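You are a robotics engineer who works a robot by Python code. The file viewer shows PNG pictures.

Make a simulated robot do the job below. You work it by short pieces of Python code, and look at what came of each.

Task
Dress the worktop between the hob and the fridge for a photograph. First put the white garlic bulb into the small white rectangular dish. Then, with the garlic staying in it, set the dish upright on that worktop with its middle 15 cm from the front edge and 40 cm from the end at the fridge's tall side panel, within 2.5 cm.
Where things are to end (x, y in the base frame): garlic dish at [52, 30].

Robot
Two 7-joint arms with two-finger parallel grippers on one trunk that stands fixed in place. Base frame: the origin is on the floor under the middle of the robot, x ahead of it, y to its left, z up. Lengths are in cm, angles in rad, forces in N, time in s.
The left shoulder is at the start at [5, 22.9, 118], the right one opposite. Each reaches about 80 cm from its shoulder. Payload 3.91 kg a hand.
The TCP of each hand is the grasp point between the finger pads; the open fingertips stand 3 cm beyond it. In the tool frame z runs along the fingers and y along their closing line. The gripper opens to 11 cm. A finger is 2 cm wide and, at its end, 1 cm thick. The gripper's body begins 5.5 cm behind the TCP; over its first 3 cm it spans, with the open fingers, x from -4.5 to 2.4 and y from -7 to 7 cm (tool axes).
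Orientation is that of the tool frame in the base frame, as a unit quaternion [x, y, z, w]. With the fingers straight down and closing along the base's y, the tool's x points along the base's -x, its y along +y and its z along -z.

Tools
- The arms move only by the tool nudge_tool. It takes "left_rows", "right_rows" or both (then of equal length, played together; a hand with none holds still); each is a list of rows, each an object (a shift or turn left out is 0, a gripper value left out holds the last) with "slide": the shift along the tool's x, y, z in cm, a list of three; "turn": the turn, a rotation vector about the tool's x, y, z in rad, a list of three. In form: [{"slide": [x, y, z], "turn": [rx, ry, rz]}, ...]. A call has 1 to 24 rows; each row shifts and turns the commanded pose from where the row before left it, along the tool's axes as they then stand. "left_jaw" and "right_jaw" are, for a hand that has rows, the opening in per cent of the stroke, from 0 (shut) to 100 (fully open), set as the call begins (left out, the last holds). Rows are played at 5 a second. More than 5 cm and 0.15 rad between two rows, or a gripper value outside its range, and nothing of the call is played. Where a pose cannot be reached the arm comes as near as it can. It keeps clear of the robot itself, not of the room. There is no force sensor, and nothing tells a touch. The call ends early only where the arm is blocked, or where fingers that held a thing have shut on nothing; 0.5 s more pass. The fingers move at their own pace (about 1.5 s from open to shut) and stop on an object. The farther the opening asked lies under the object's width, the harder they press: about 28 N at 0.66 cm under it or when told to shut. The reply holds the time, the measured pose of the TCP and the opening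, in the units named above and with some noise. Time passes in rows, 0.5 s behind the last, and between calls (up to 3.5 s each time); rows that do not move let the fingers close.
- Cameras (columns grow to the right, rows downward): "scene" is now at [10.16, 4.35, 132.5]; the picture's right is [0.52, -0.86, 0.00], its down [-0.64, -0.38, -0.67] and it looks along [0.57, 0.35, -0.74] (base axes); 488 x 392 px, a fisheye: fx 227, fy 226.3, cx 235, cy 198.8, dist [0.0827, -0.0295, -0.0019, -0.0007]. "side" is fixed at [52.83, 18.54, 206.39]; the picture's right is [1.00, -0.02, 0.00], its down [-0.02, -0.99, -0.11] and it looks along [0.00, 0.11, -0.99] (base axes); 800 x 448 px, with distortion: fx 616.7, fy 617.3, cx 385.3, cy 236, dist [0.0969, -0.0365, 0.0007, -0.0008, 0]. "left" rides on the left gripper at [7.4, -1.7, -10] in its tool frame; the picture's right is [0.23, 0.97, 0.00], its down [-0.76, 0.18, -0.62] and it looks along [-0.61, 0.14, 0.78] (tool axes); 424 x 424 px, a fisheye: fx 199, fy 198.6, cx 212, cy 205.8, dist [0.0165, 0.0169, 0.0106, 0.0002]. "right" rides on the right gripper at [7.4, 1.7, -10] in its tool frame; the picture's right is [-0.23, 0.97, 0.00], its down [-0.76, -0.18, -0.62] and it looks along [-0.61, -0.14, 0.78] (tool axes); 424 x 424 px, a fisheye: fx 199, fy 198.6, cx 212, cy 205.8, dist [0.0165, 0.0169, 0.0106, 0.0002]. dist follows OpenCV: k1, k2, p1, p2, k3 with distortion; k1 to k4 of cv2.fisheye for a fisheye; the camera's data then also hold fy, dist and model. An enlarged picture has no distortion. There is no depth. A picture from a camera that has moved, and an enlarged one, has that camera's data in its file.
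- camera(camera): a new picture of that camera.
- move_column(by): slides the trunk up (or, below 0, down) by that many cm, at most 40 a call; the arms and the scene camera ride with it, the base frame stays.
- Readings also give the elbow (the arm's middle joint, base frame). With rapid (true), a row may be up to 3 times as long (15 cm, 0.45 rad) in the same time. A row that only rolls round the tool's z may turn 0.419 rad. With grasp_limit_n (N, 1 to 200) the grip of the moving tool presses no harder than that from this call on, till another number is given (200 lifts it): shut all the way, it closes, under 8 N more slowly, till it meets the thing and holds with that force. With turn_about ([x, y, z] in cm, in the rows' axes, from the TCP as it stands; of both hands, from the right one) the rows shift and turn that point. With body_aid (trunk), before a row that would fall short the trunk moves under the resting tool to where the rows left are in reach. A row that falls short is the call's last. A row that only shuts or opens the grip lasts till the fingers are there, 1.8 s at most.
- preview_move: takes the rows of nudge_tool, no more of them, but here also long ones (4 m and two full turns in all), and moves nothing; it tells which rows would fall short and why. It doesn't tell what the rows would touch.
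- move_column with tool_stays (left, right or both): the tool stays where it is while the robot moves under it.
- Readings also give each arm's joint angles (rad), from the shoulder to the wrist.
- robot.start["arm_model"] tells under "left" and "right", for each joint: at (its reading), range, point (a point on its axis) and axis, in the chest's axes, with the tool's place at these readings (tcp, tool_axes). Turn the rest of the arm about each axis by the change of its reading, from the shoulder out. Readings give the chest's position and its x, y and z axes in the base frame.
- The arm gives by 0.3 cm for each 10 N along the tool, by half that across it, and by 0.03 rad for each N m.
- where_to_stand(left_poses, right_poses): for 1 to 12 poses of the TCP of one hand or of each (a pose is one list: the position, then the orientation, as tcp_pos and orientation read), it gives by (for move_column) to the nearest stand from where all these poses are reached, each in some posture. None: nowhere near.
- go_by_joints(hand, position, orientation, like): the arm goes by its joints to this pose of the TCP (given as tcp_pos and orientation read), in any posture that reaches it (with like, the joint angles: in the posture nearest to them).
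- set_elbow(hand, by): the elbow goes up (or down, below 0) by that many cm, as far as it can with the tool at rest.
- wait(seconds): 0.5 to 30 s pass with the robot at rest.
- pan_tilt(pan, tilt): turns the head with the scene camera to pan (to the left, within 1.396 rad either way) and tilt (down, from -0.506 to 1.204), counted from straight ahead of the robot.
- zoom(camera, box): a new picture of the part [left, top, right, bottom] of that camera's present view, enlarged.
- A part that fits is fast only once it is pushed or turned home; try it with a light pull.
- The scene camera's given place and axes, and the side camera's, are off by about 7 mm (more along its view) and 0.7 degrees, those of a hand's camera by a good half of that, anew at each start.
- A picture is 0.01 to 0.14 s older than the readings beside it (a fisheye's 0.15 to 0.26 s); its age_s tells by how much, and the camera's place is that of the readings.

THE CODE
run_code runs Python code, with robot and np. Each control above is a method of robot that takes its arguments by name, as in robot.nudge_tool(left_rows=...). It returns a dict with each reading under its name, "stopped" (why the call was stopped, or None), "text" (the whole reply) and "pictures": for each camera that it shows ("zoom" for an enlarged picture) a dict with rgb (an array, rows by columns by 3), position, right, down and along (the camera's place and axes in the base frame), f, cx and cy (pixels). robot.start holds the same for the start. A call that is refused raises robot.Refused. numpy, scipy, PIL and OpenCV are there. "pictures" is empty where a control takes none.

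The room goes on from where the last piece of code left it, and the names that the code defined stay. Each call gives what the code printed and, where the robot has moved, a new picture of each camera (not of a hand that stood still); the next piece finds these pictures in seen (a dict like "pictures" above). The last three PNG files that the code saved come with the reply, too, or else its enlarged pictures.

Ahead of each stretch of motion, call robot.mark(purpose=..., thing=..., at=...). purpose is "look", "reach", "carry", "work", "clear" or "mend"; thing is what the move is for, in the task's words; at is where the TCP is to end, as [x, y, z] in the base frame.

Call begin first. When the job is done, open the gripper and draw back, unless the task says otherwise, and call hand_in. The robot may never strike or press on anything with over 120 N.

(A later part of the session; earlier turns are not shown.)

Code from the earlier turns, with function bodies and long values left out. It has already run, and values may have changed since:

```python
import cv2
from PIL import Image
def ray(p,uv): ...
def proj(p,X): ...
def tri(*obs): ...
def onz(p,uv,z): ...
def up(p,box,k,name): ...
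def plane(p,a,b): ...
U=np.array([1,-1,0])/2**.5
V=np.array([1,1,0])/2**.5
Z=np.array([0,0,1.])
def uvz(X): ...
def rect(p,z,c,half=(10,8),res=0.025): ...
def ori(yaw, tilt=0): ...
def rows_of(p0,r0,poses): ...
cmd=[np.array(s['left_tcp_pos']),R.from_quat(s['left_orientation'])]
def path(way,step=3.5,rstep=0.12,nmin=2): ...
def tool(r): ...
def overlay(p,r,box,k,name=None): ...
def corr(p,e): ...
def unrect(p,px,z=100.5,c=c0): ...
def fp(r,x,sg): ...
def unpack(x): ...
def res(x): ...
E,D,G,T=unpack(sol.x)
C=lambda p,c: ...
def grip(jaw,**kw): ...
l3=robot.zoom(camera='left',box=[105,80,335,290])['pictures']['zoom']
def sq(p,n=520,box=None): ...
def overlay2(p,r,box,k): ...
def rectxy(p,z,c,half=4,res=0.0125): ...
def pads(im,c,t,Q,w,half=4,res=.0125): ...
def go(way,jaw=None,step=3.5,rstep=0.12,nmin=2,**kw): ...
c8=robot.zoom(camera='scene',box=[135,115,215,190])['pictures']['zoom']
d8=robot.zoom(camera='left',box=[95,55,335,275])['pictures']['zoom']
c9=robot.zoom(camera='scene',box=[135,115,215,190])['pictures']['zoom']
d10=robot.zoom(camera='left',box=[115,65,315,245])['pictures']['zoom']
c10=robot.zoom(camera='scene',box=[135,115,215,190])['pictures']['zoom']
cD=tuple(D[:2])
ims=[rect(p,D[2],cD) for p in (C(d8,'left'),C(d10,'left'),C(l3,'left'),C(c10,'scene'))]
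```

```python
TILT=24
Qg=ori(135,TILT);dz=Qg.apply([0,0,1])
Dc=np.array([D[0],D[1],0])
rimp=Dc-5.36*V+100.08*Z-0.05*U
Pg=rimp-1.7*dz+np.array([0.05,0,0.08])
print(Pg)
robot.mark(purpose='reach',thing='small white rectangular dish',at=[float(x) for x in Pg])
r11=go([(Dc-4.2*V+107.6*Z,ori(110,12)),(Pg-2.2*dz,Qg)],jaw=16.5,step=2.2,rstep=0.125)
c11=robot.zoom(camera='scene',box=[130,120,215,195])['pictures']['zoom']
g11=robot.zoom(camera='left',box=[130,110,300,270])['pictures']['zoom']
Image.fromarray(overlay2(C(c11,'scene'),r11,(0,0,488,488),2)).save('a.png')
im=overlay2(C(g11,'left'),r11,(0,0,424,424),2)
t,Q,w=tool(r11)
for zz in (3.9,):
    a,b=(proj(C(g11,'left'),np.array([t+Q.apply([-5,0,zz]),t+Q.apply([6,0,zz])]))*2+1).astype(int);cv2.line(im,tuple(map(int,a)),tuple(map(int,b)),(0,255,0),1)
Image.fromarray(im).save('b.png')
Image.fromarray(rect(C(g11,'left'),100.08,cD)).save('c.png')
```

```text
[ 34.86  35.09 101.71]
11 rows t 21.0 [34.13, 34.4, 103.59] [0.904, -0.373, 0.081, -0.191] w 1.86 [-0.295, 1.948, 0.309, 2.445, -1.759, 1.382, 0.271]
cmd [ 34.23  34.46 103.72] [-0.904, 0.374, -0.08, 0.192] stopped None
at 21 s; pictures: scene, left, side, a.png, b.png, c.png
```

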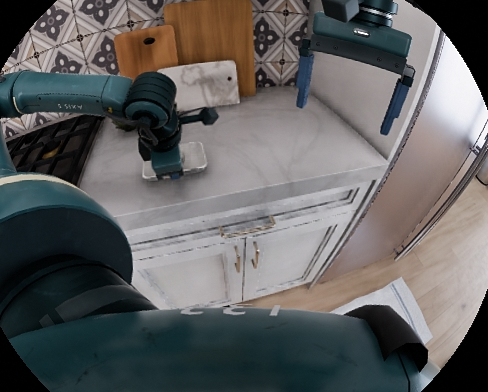

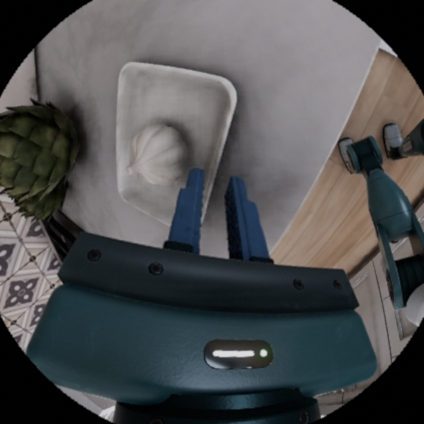

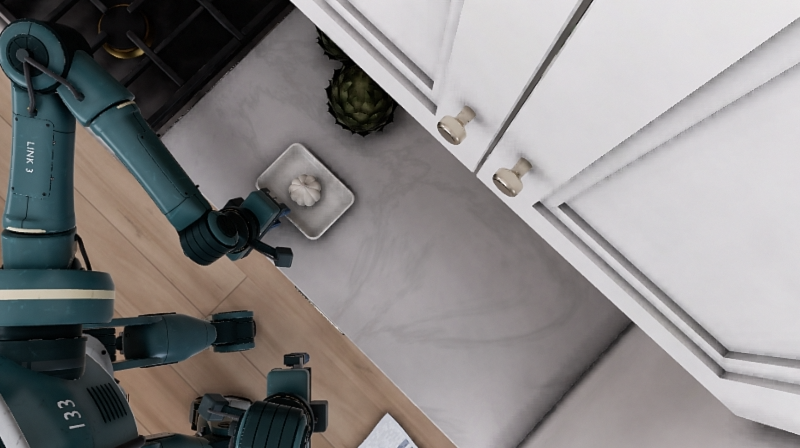

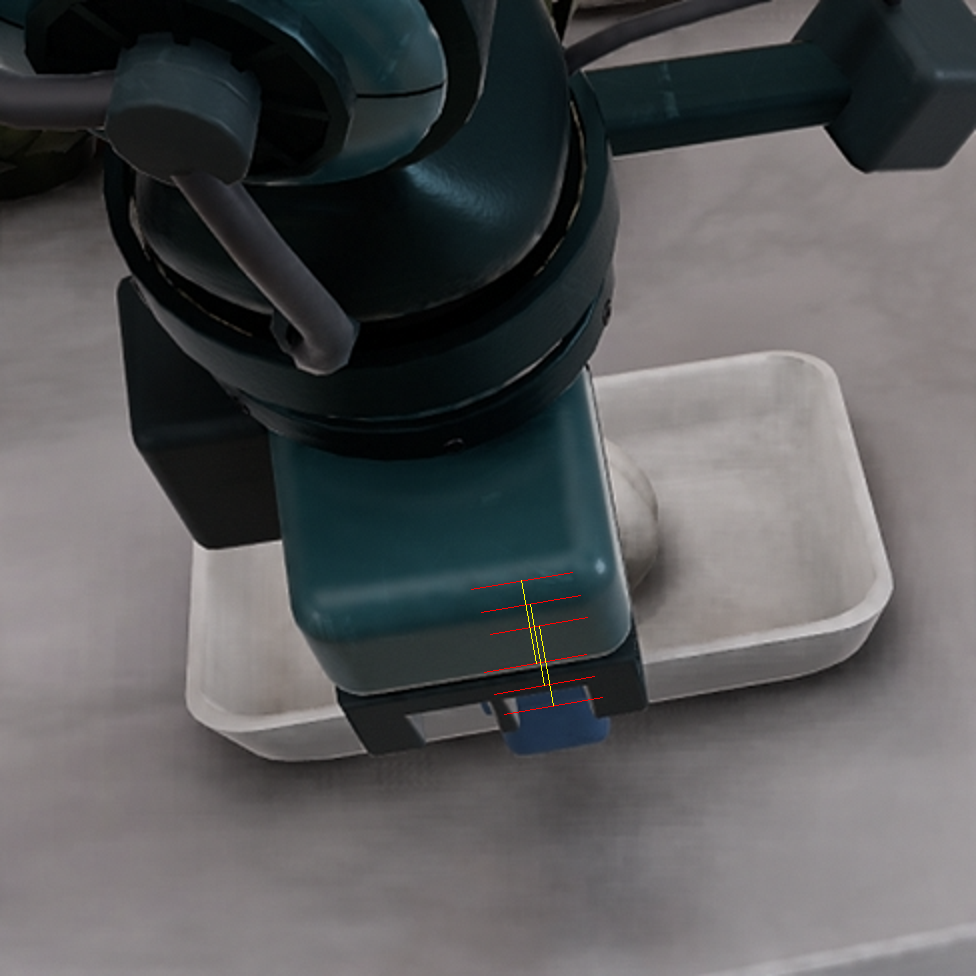

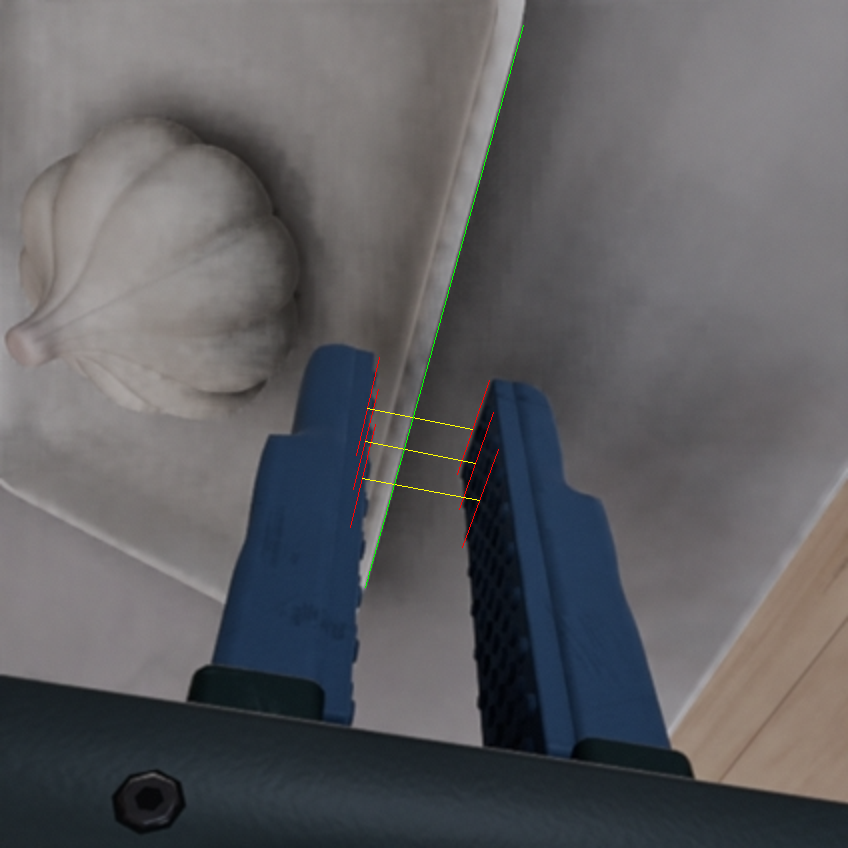

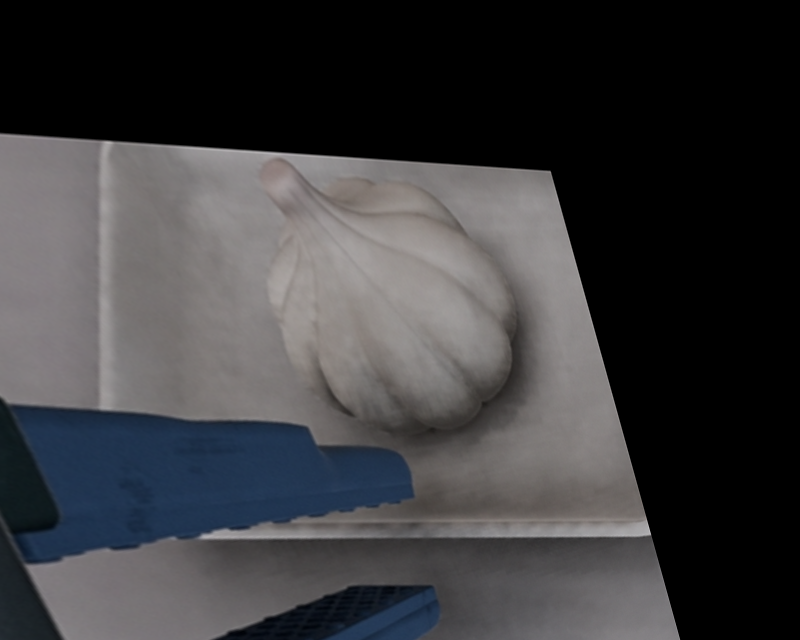

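```python
Pg2=Pg+Qg.apply([0,-0.15,0])
r12=go([(Pg2,Qg)],step=1.0)
g12=robot.zoom(camera='left',box=[100,45,310,260])['pictures']['zoom']
r13=grip(0)
g13=robot.zoom(camera='left',box=[100,45,310,260])['pictures']['zoom']
c13=robot.zoom(camera='scene',box=[130,120,215,195])['pictures']['zoom']
Image.fromarray(np.vstack([np.hstack([sq(g12,640),sq(g13,640)]),np.hstack([sq(c11,640),sq(c13,640)])])).save('a.png')
```

```text
3 rows t 21.9 [34.79, 35.19, 101.87] [0.904, -0.374, 0.08, -0.19] w 1.86 [-0.349, 1.937, 0.279, 2.417, -1.827, 1.34, 0.267]
cmd [ 34.96  35.19 101.77] [-0.904, 0.374, -0.08, 0.192] stopped None
[34.78, 35.13, 101.71] [0.905, -0.373, 0.079, -0.189] 0.33 None
at 23 s; pictures: scene, left, side, a.png
```

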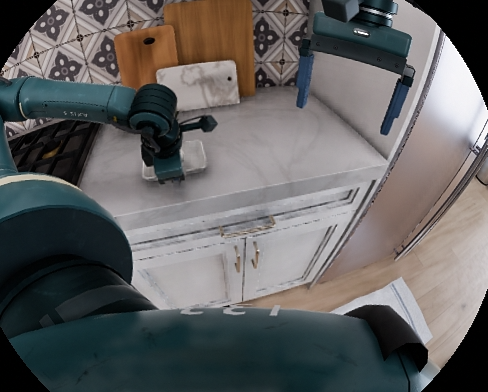

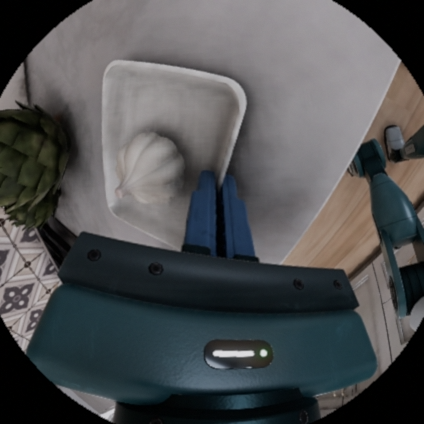

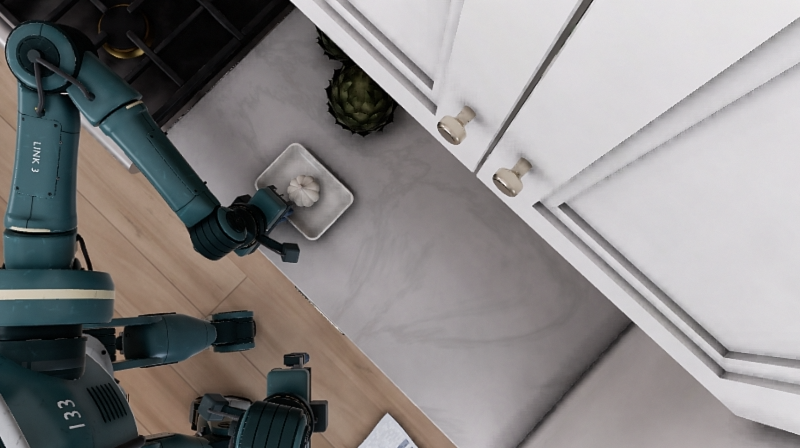

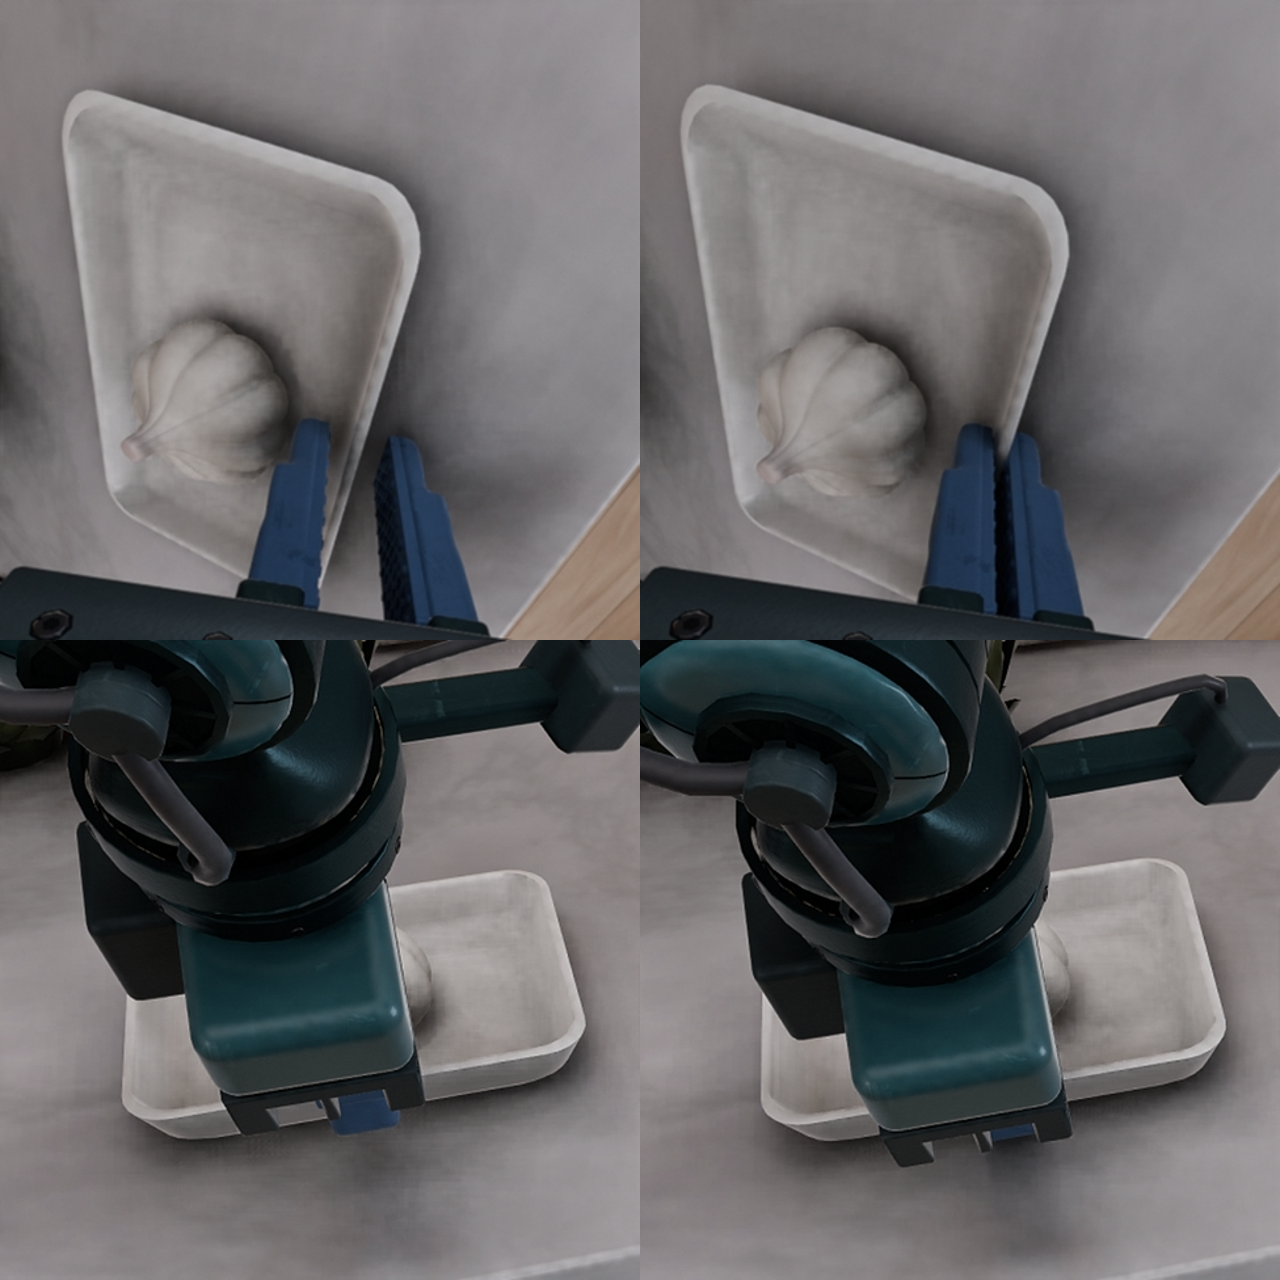

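```python
goal=np.array([52.0,29.85,0])
Pe=Pg2+(goal-Dc)+np.array([0.15,0.05,0])
print(Pe, robot.preview_move(left_rows=rows_of(*cmd,[(Pg2+2*Z,Qg),(Pe+2*Z,Qg),(Pe,Qg),(Pe-4*dz,Qg)]))['text'])
robot.mark(purpose='carry',thing='small white rectangular dish with the garlic',at=[float(x) for x in Pe])
r14=go([(Pg2+2.0*Z+np.array([0.4,-0.3,0]),Qg)],step=0.65)
g14=robot.zoom(camera='left',box=[100,45,310,260])['pictures']['zoom']
c14=robot.zoom(camera='scene',box=[130,120,215,195])['pictures']['zoom']
Image.fromarray(np.vstack([np.hstack([sq(g13,640),sq(g14,640)]),np.hstack([sq(c13,640),sq(c14,640)])])).save('a.png')
```

```text
[ 47.98  25.75 101.77] every row is in reach
4 rows t 23.9 [35.32, 34.82, 103.71] [0.903, -0.375, 0.077, -0.192] w 0.33 [-0.328, 1.976, 0.323, 2.4, -1.747, 1.356, 0.246]
cmd [ 35.36  34.89 103.77] [-0.904, 0.374, -0.08, 0.192] stopped None
at 24 s; pictures: scene, left, side, a.png
```

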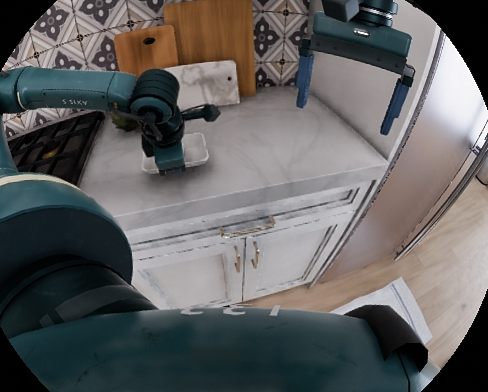

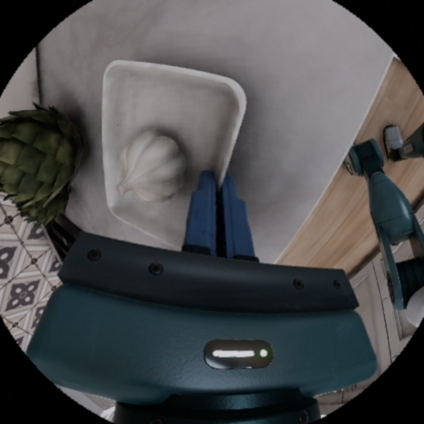

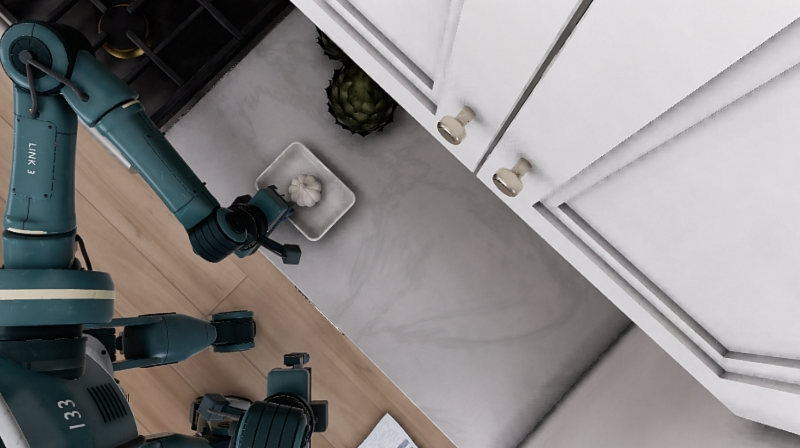

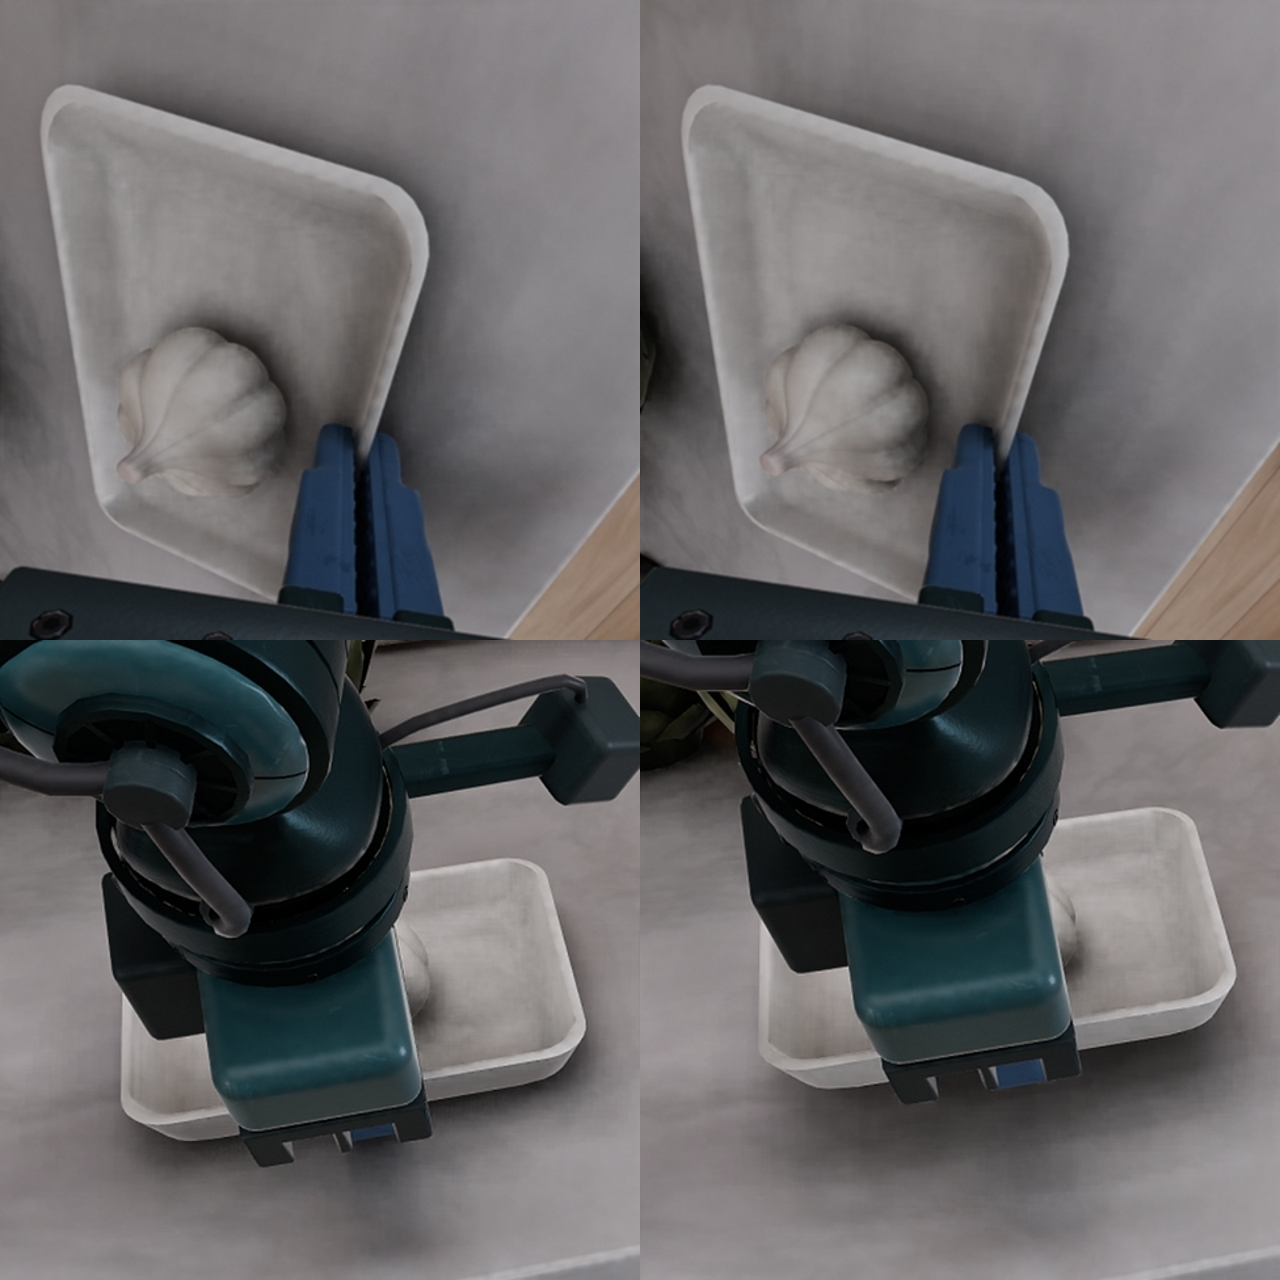

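```python
Qe=ori(135,21);de=Qe.apply([0,0,1])
Pe2=Pe+1.7*dz-1.7*de
robot.mark(purpose='carry',thing='small white rectangular dish with the garlic',at=[float(x) for x in Pe2])
r15=go([((cmd[0]+Pe2+2*Z)/2+0.4*Z,ori(135,22)),(Pe2+1.6*Z+np.array([-0.6,0.45,0]),Qe),(Pe2-0.03*Z,Qe)],step=1.25)
g15=robot.zoom(camera='left',box=[100,45,310,260])['pictures']['zoom']
c15=robot.zoom(camera='scene',box=[190,110,275,180])['pictures']['zoom']
s15=robot.zoom(camera='side',box=[320,185,440,300])['pictures']['zoom']
Image.fromarray(np.vstack([np.hstack([sq(g15,800),sq(c15,800)]),np.hstack([rect(C(g15,'left'),100.1,(52,30)),rect(C(s15,'side'),100.1,(52,30))])])).save('a.png')
```

```text
17 rows t 27.7 [48.0, 25.82, 101.81] [0.909, -0.375, 0.069, -0.168] w 0.33 [-0.874, 2.473, 0.717, 1.923, -1.543, 1.159, 0.304]
cmd [ 48.04  25.81 101.78] [-0.908, 0.376, -0.07, 0.168] stopped None
at 28 s; pictures: scene, left, side, a.png
```

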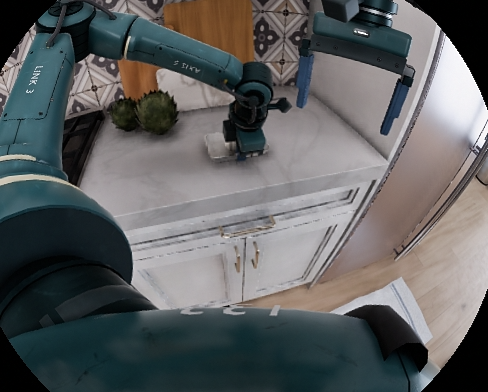

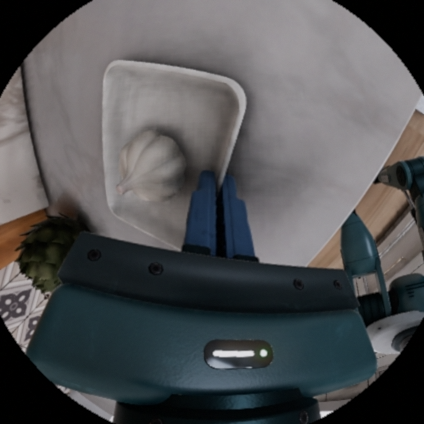

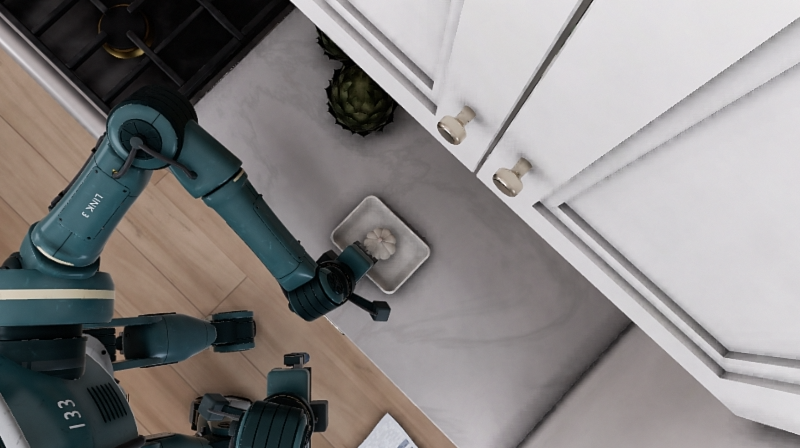

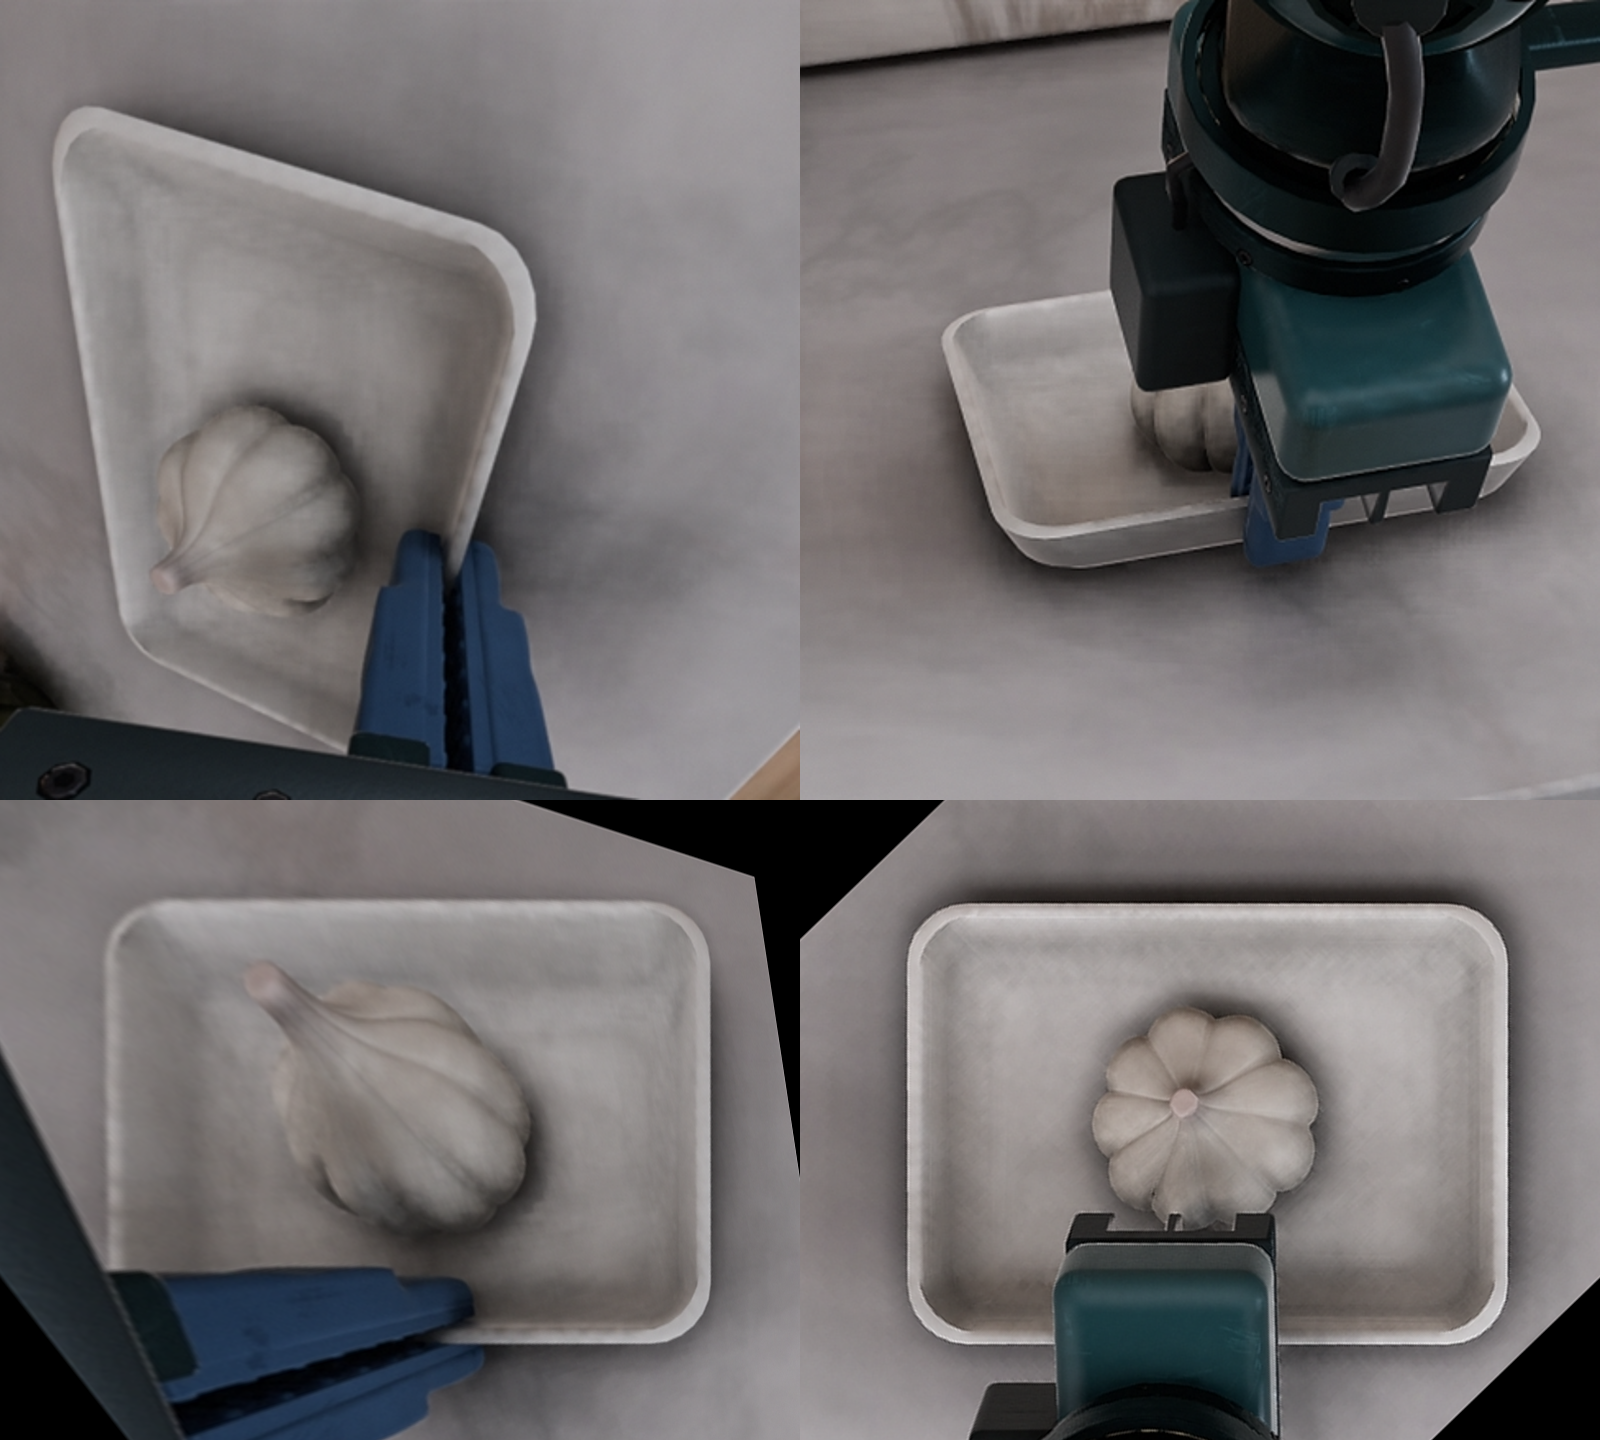

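```python
Pf=np.array([35,30,118.])
print(robot.preview_move(left_rows=rows_of(*cmd,[(Pe2-3*de+1*Z,Qe),(Pf,ori(125,8))]))['text'])
robot.mark(purpose='clear',thing='small white rectangular dish',at=[float(x) for x in Pf])
r16=grip(16.5)
r17=go([(Pe2-3*de+1*Z,Qe)],step=1.7)
r18=go([(Pe2+np.array([-3.5,0.3,9.5]),ori(132,16)),(Pf,ori(125,8))],jaw=100,step=3.3)
c18=robot.zoom(camera='scene',box=[100,60,400,260])['pictures']['zoom']
s18=robot.zoom(camera='side',box=[320,185,440,300])['pictures']['zoom']
c19=robot.zoom(camera='scene',box=[190,110,285,180])['pictures']['zoom']
Image.fromarray(np.hstack([rect(C(c19,'scene'),100.12,(52,30)),rect(C(s18,'side'),100.12,(52,30))])).save('a.png')
Image.fromarray(np.hstack([sq(c18,700),sq(c19,700)])).save('b.png')
```

```text
every row is in reach
[48.03, 25.82, 101.83] [0.909, -0.375, 0.07, -0.168] 1.84 None
3 rows t 29.4 [47.09, 24.94, 105.64] [0.909, -0.375, 0.07, -0.168] w 1.84 [-0.822, 2.449, 0.792, 1.939, -1.487, 1.258, 0.278]
cmd [ 47.28  25.05 105.61] [-0.908, 0.376, -0.07, 0.168] stopped None
7 rows t 31.2 [34.93, 30.01, 118.05] [0.885, -0.46, 0.024, -0.065] w 10.99 [-0.394, 2.059, 0.881, 2.087, -1.105, 1.695, -0.117]
cmd [ 35.  30. 118.] [-0.885, 0.461, -0.021, 0.067] stopped None
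at 31 s; pictures: scene, left, side, a.png, b.png
```

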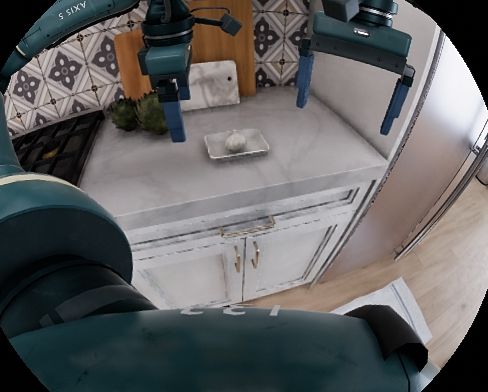

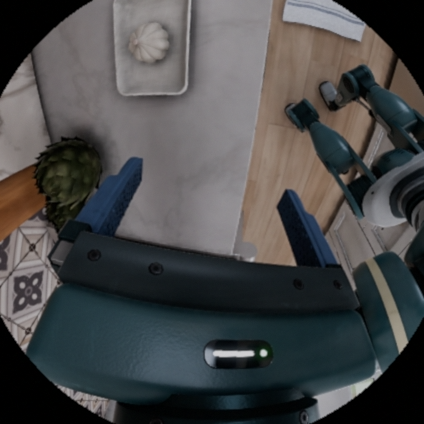

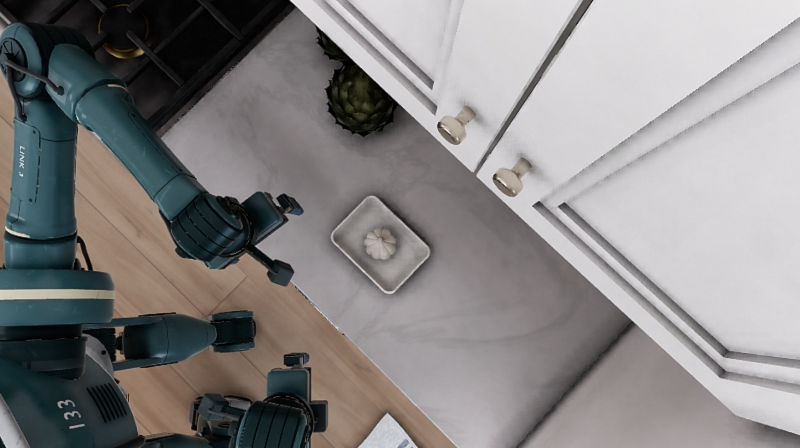

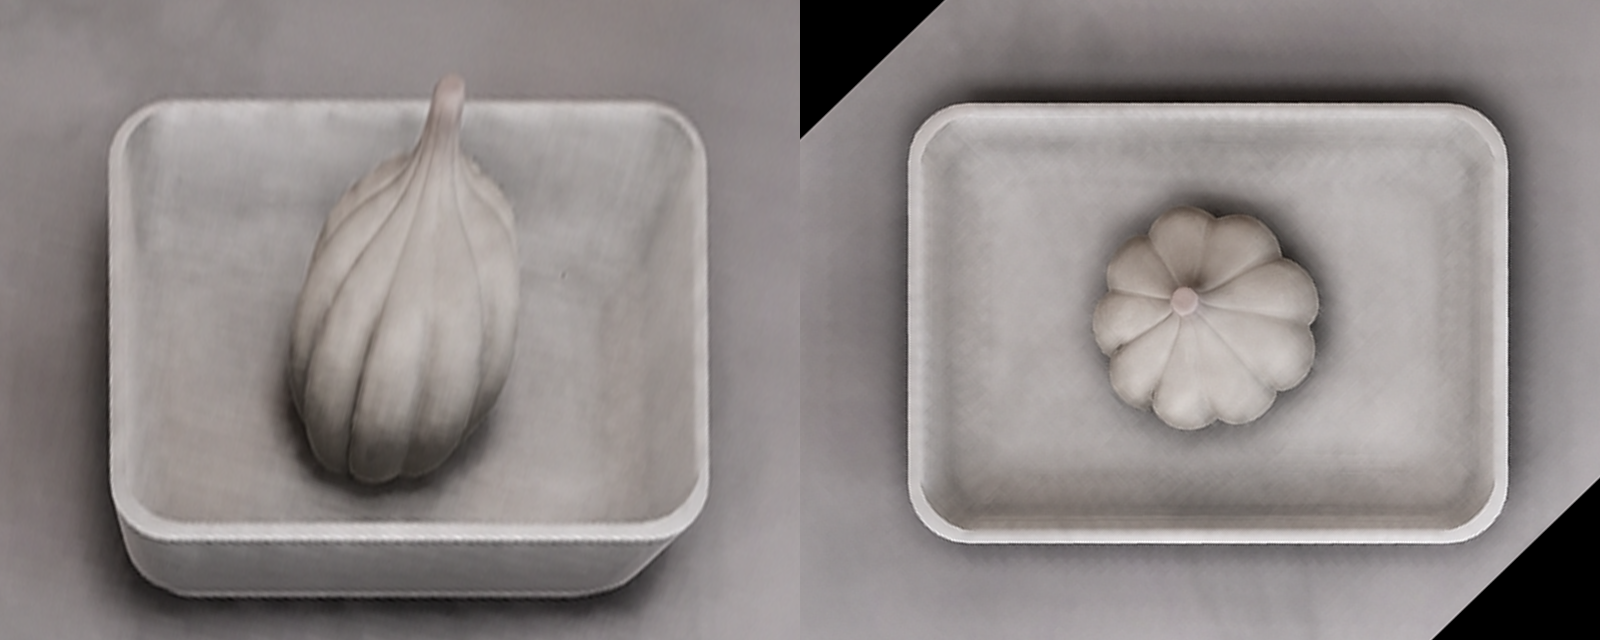

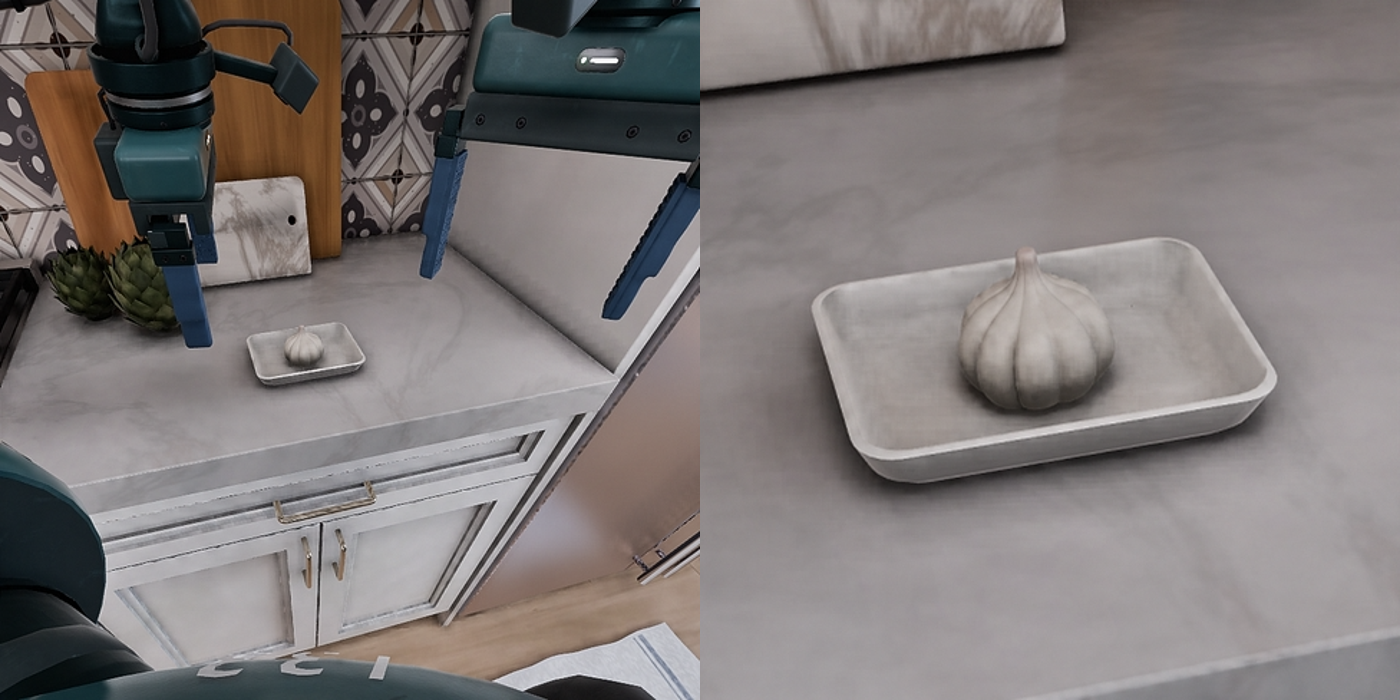

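Request:
hand_in()

```text
Handed in.
```

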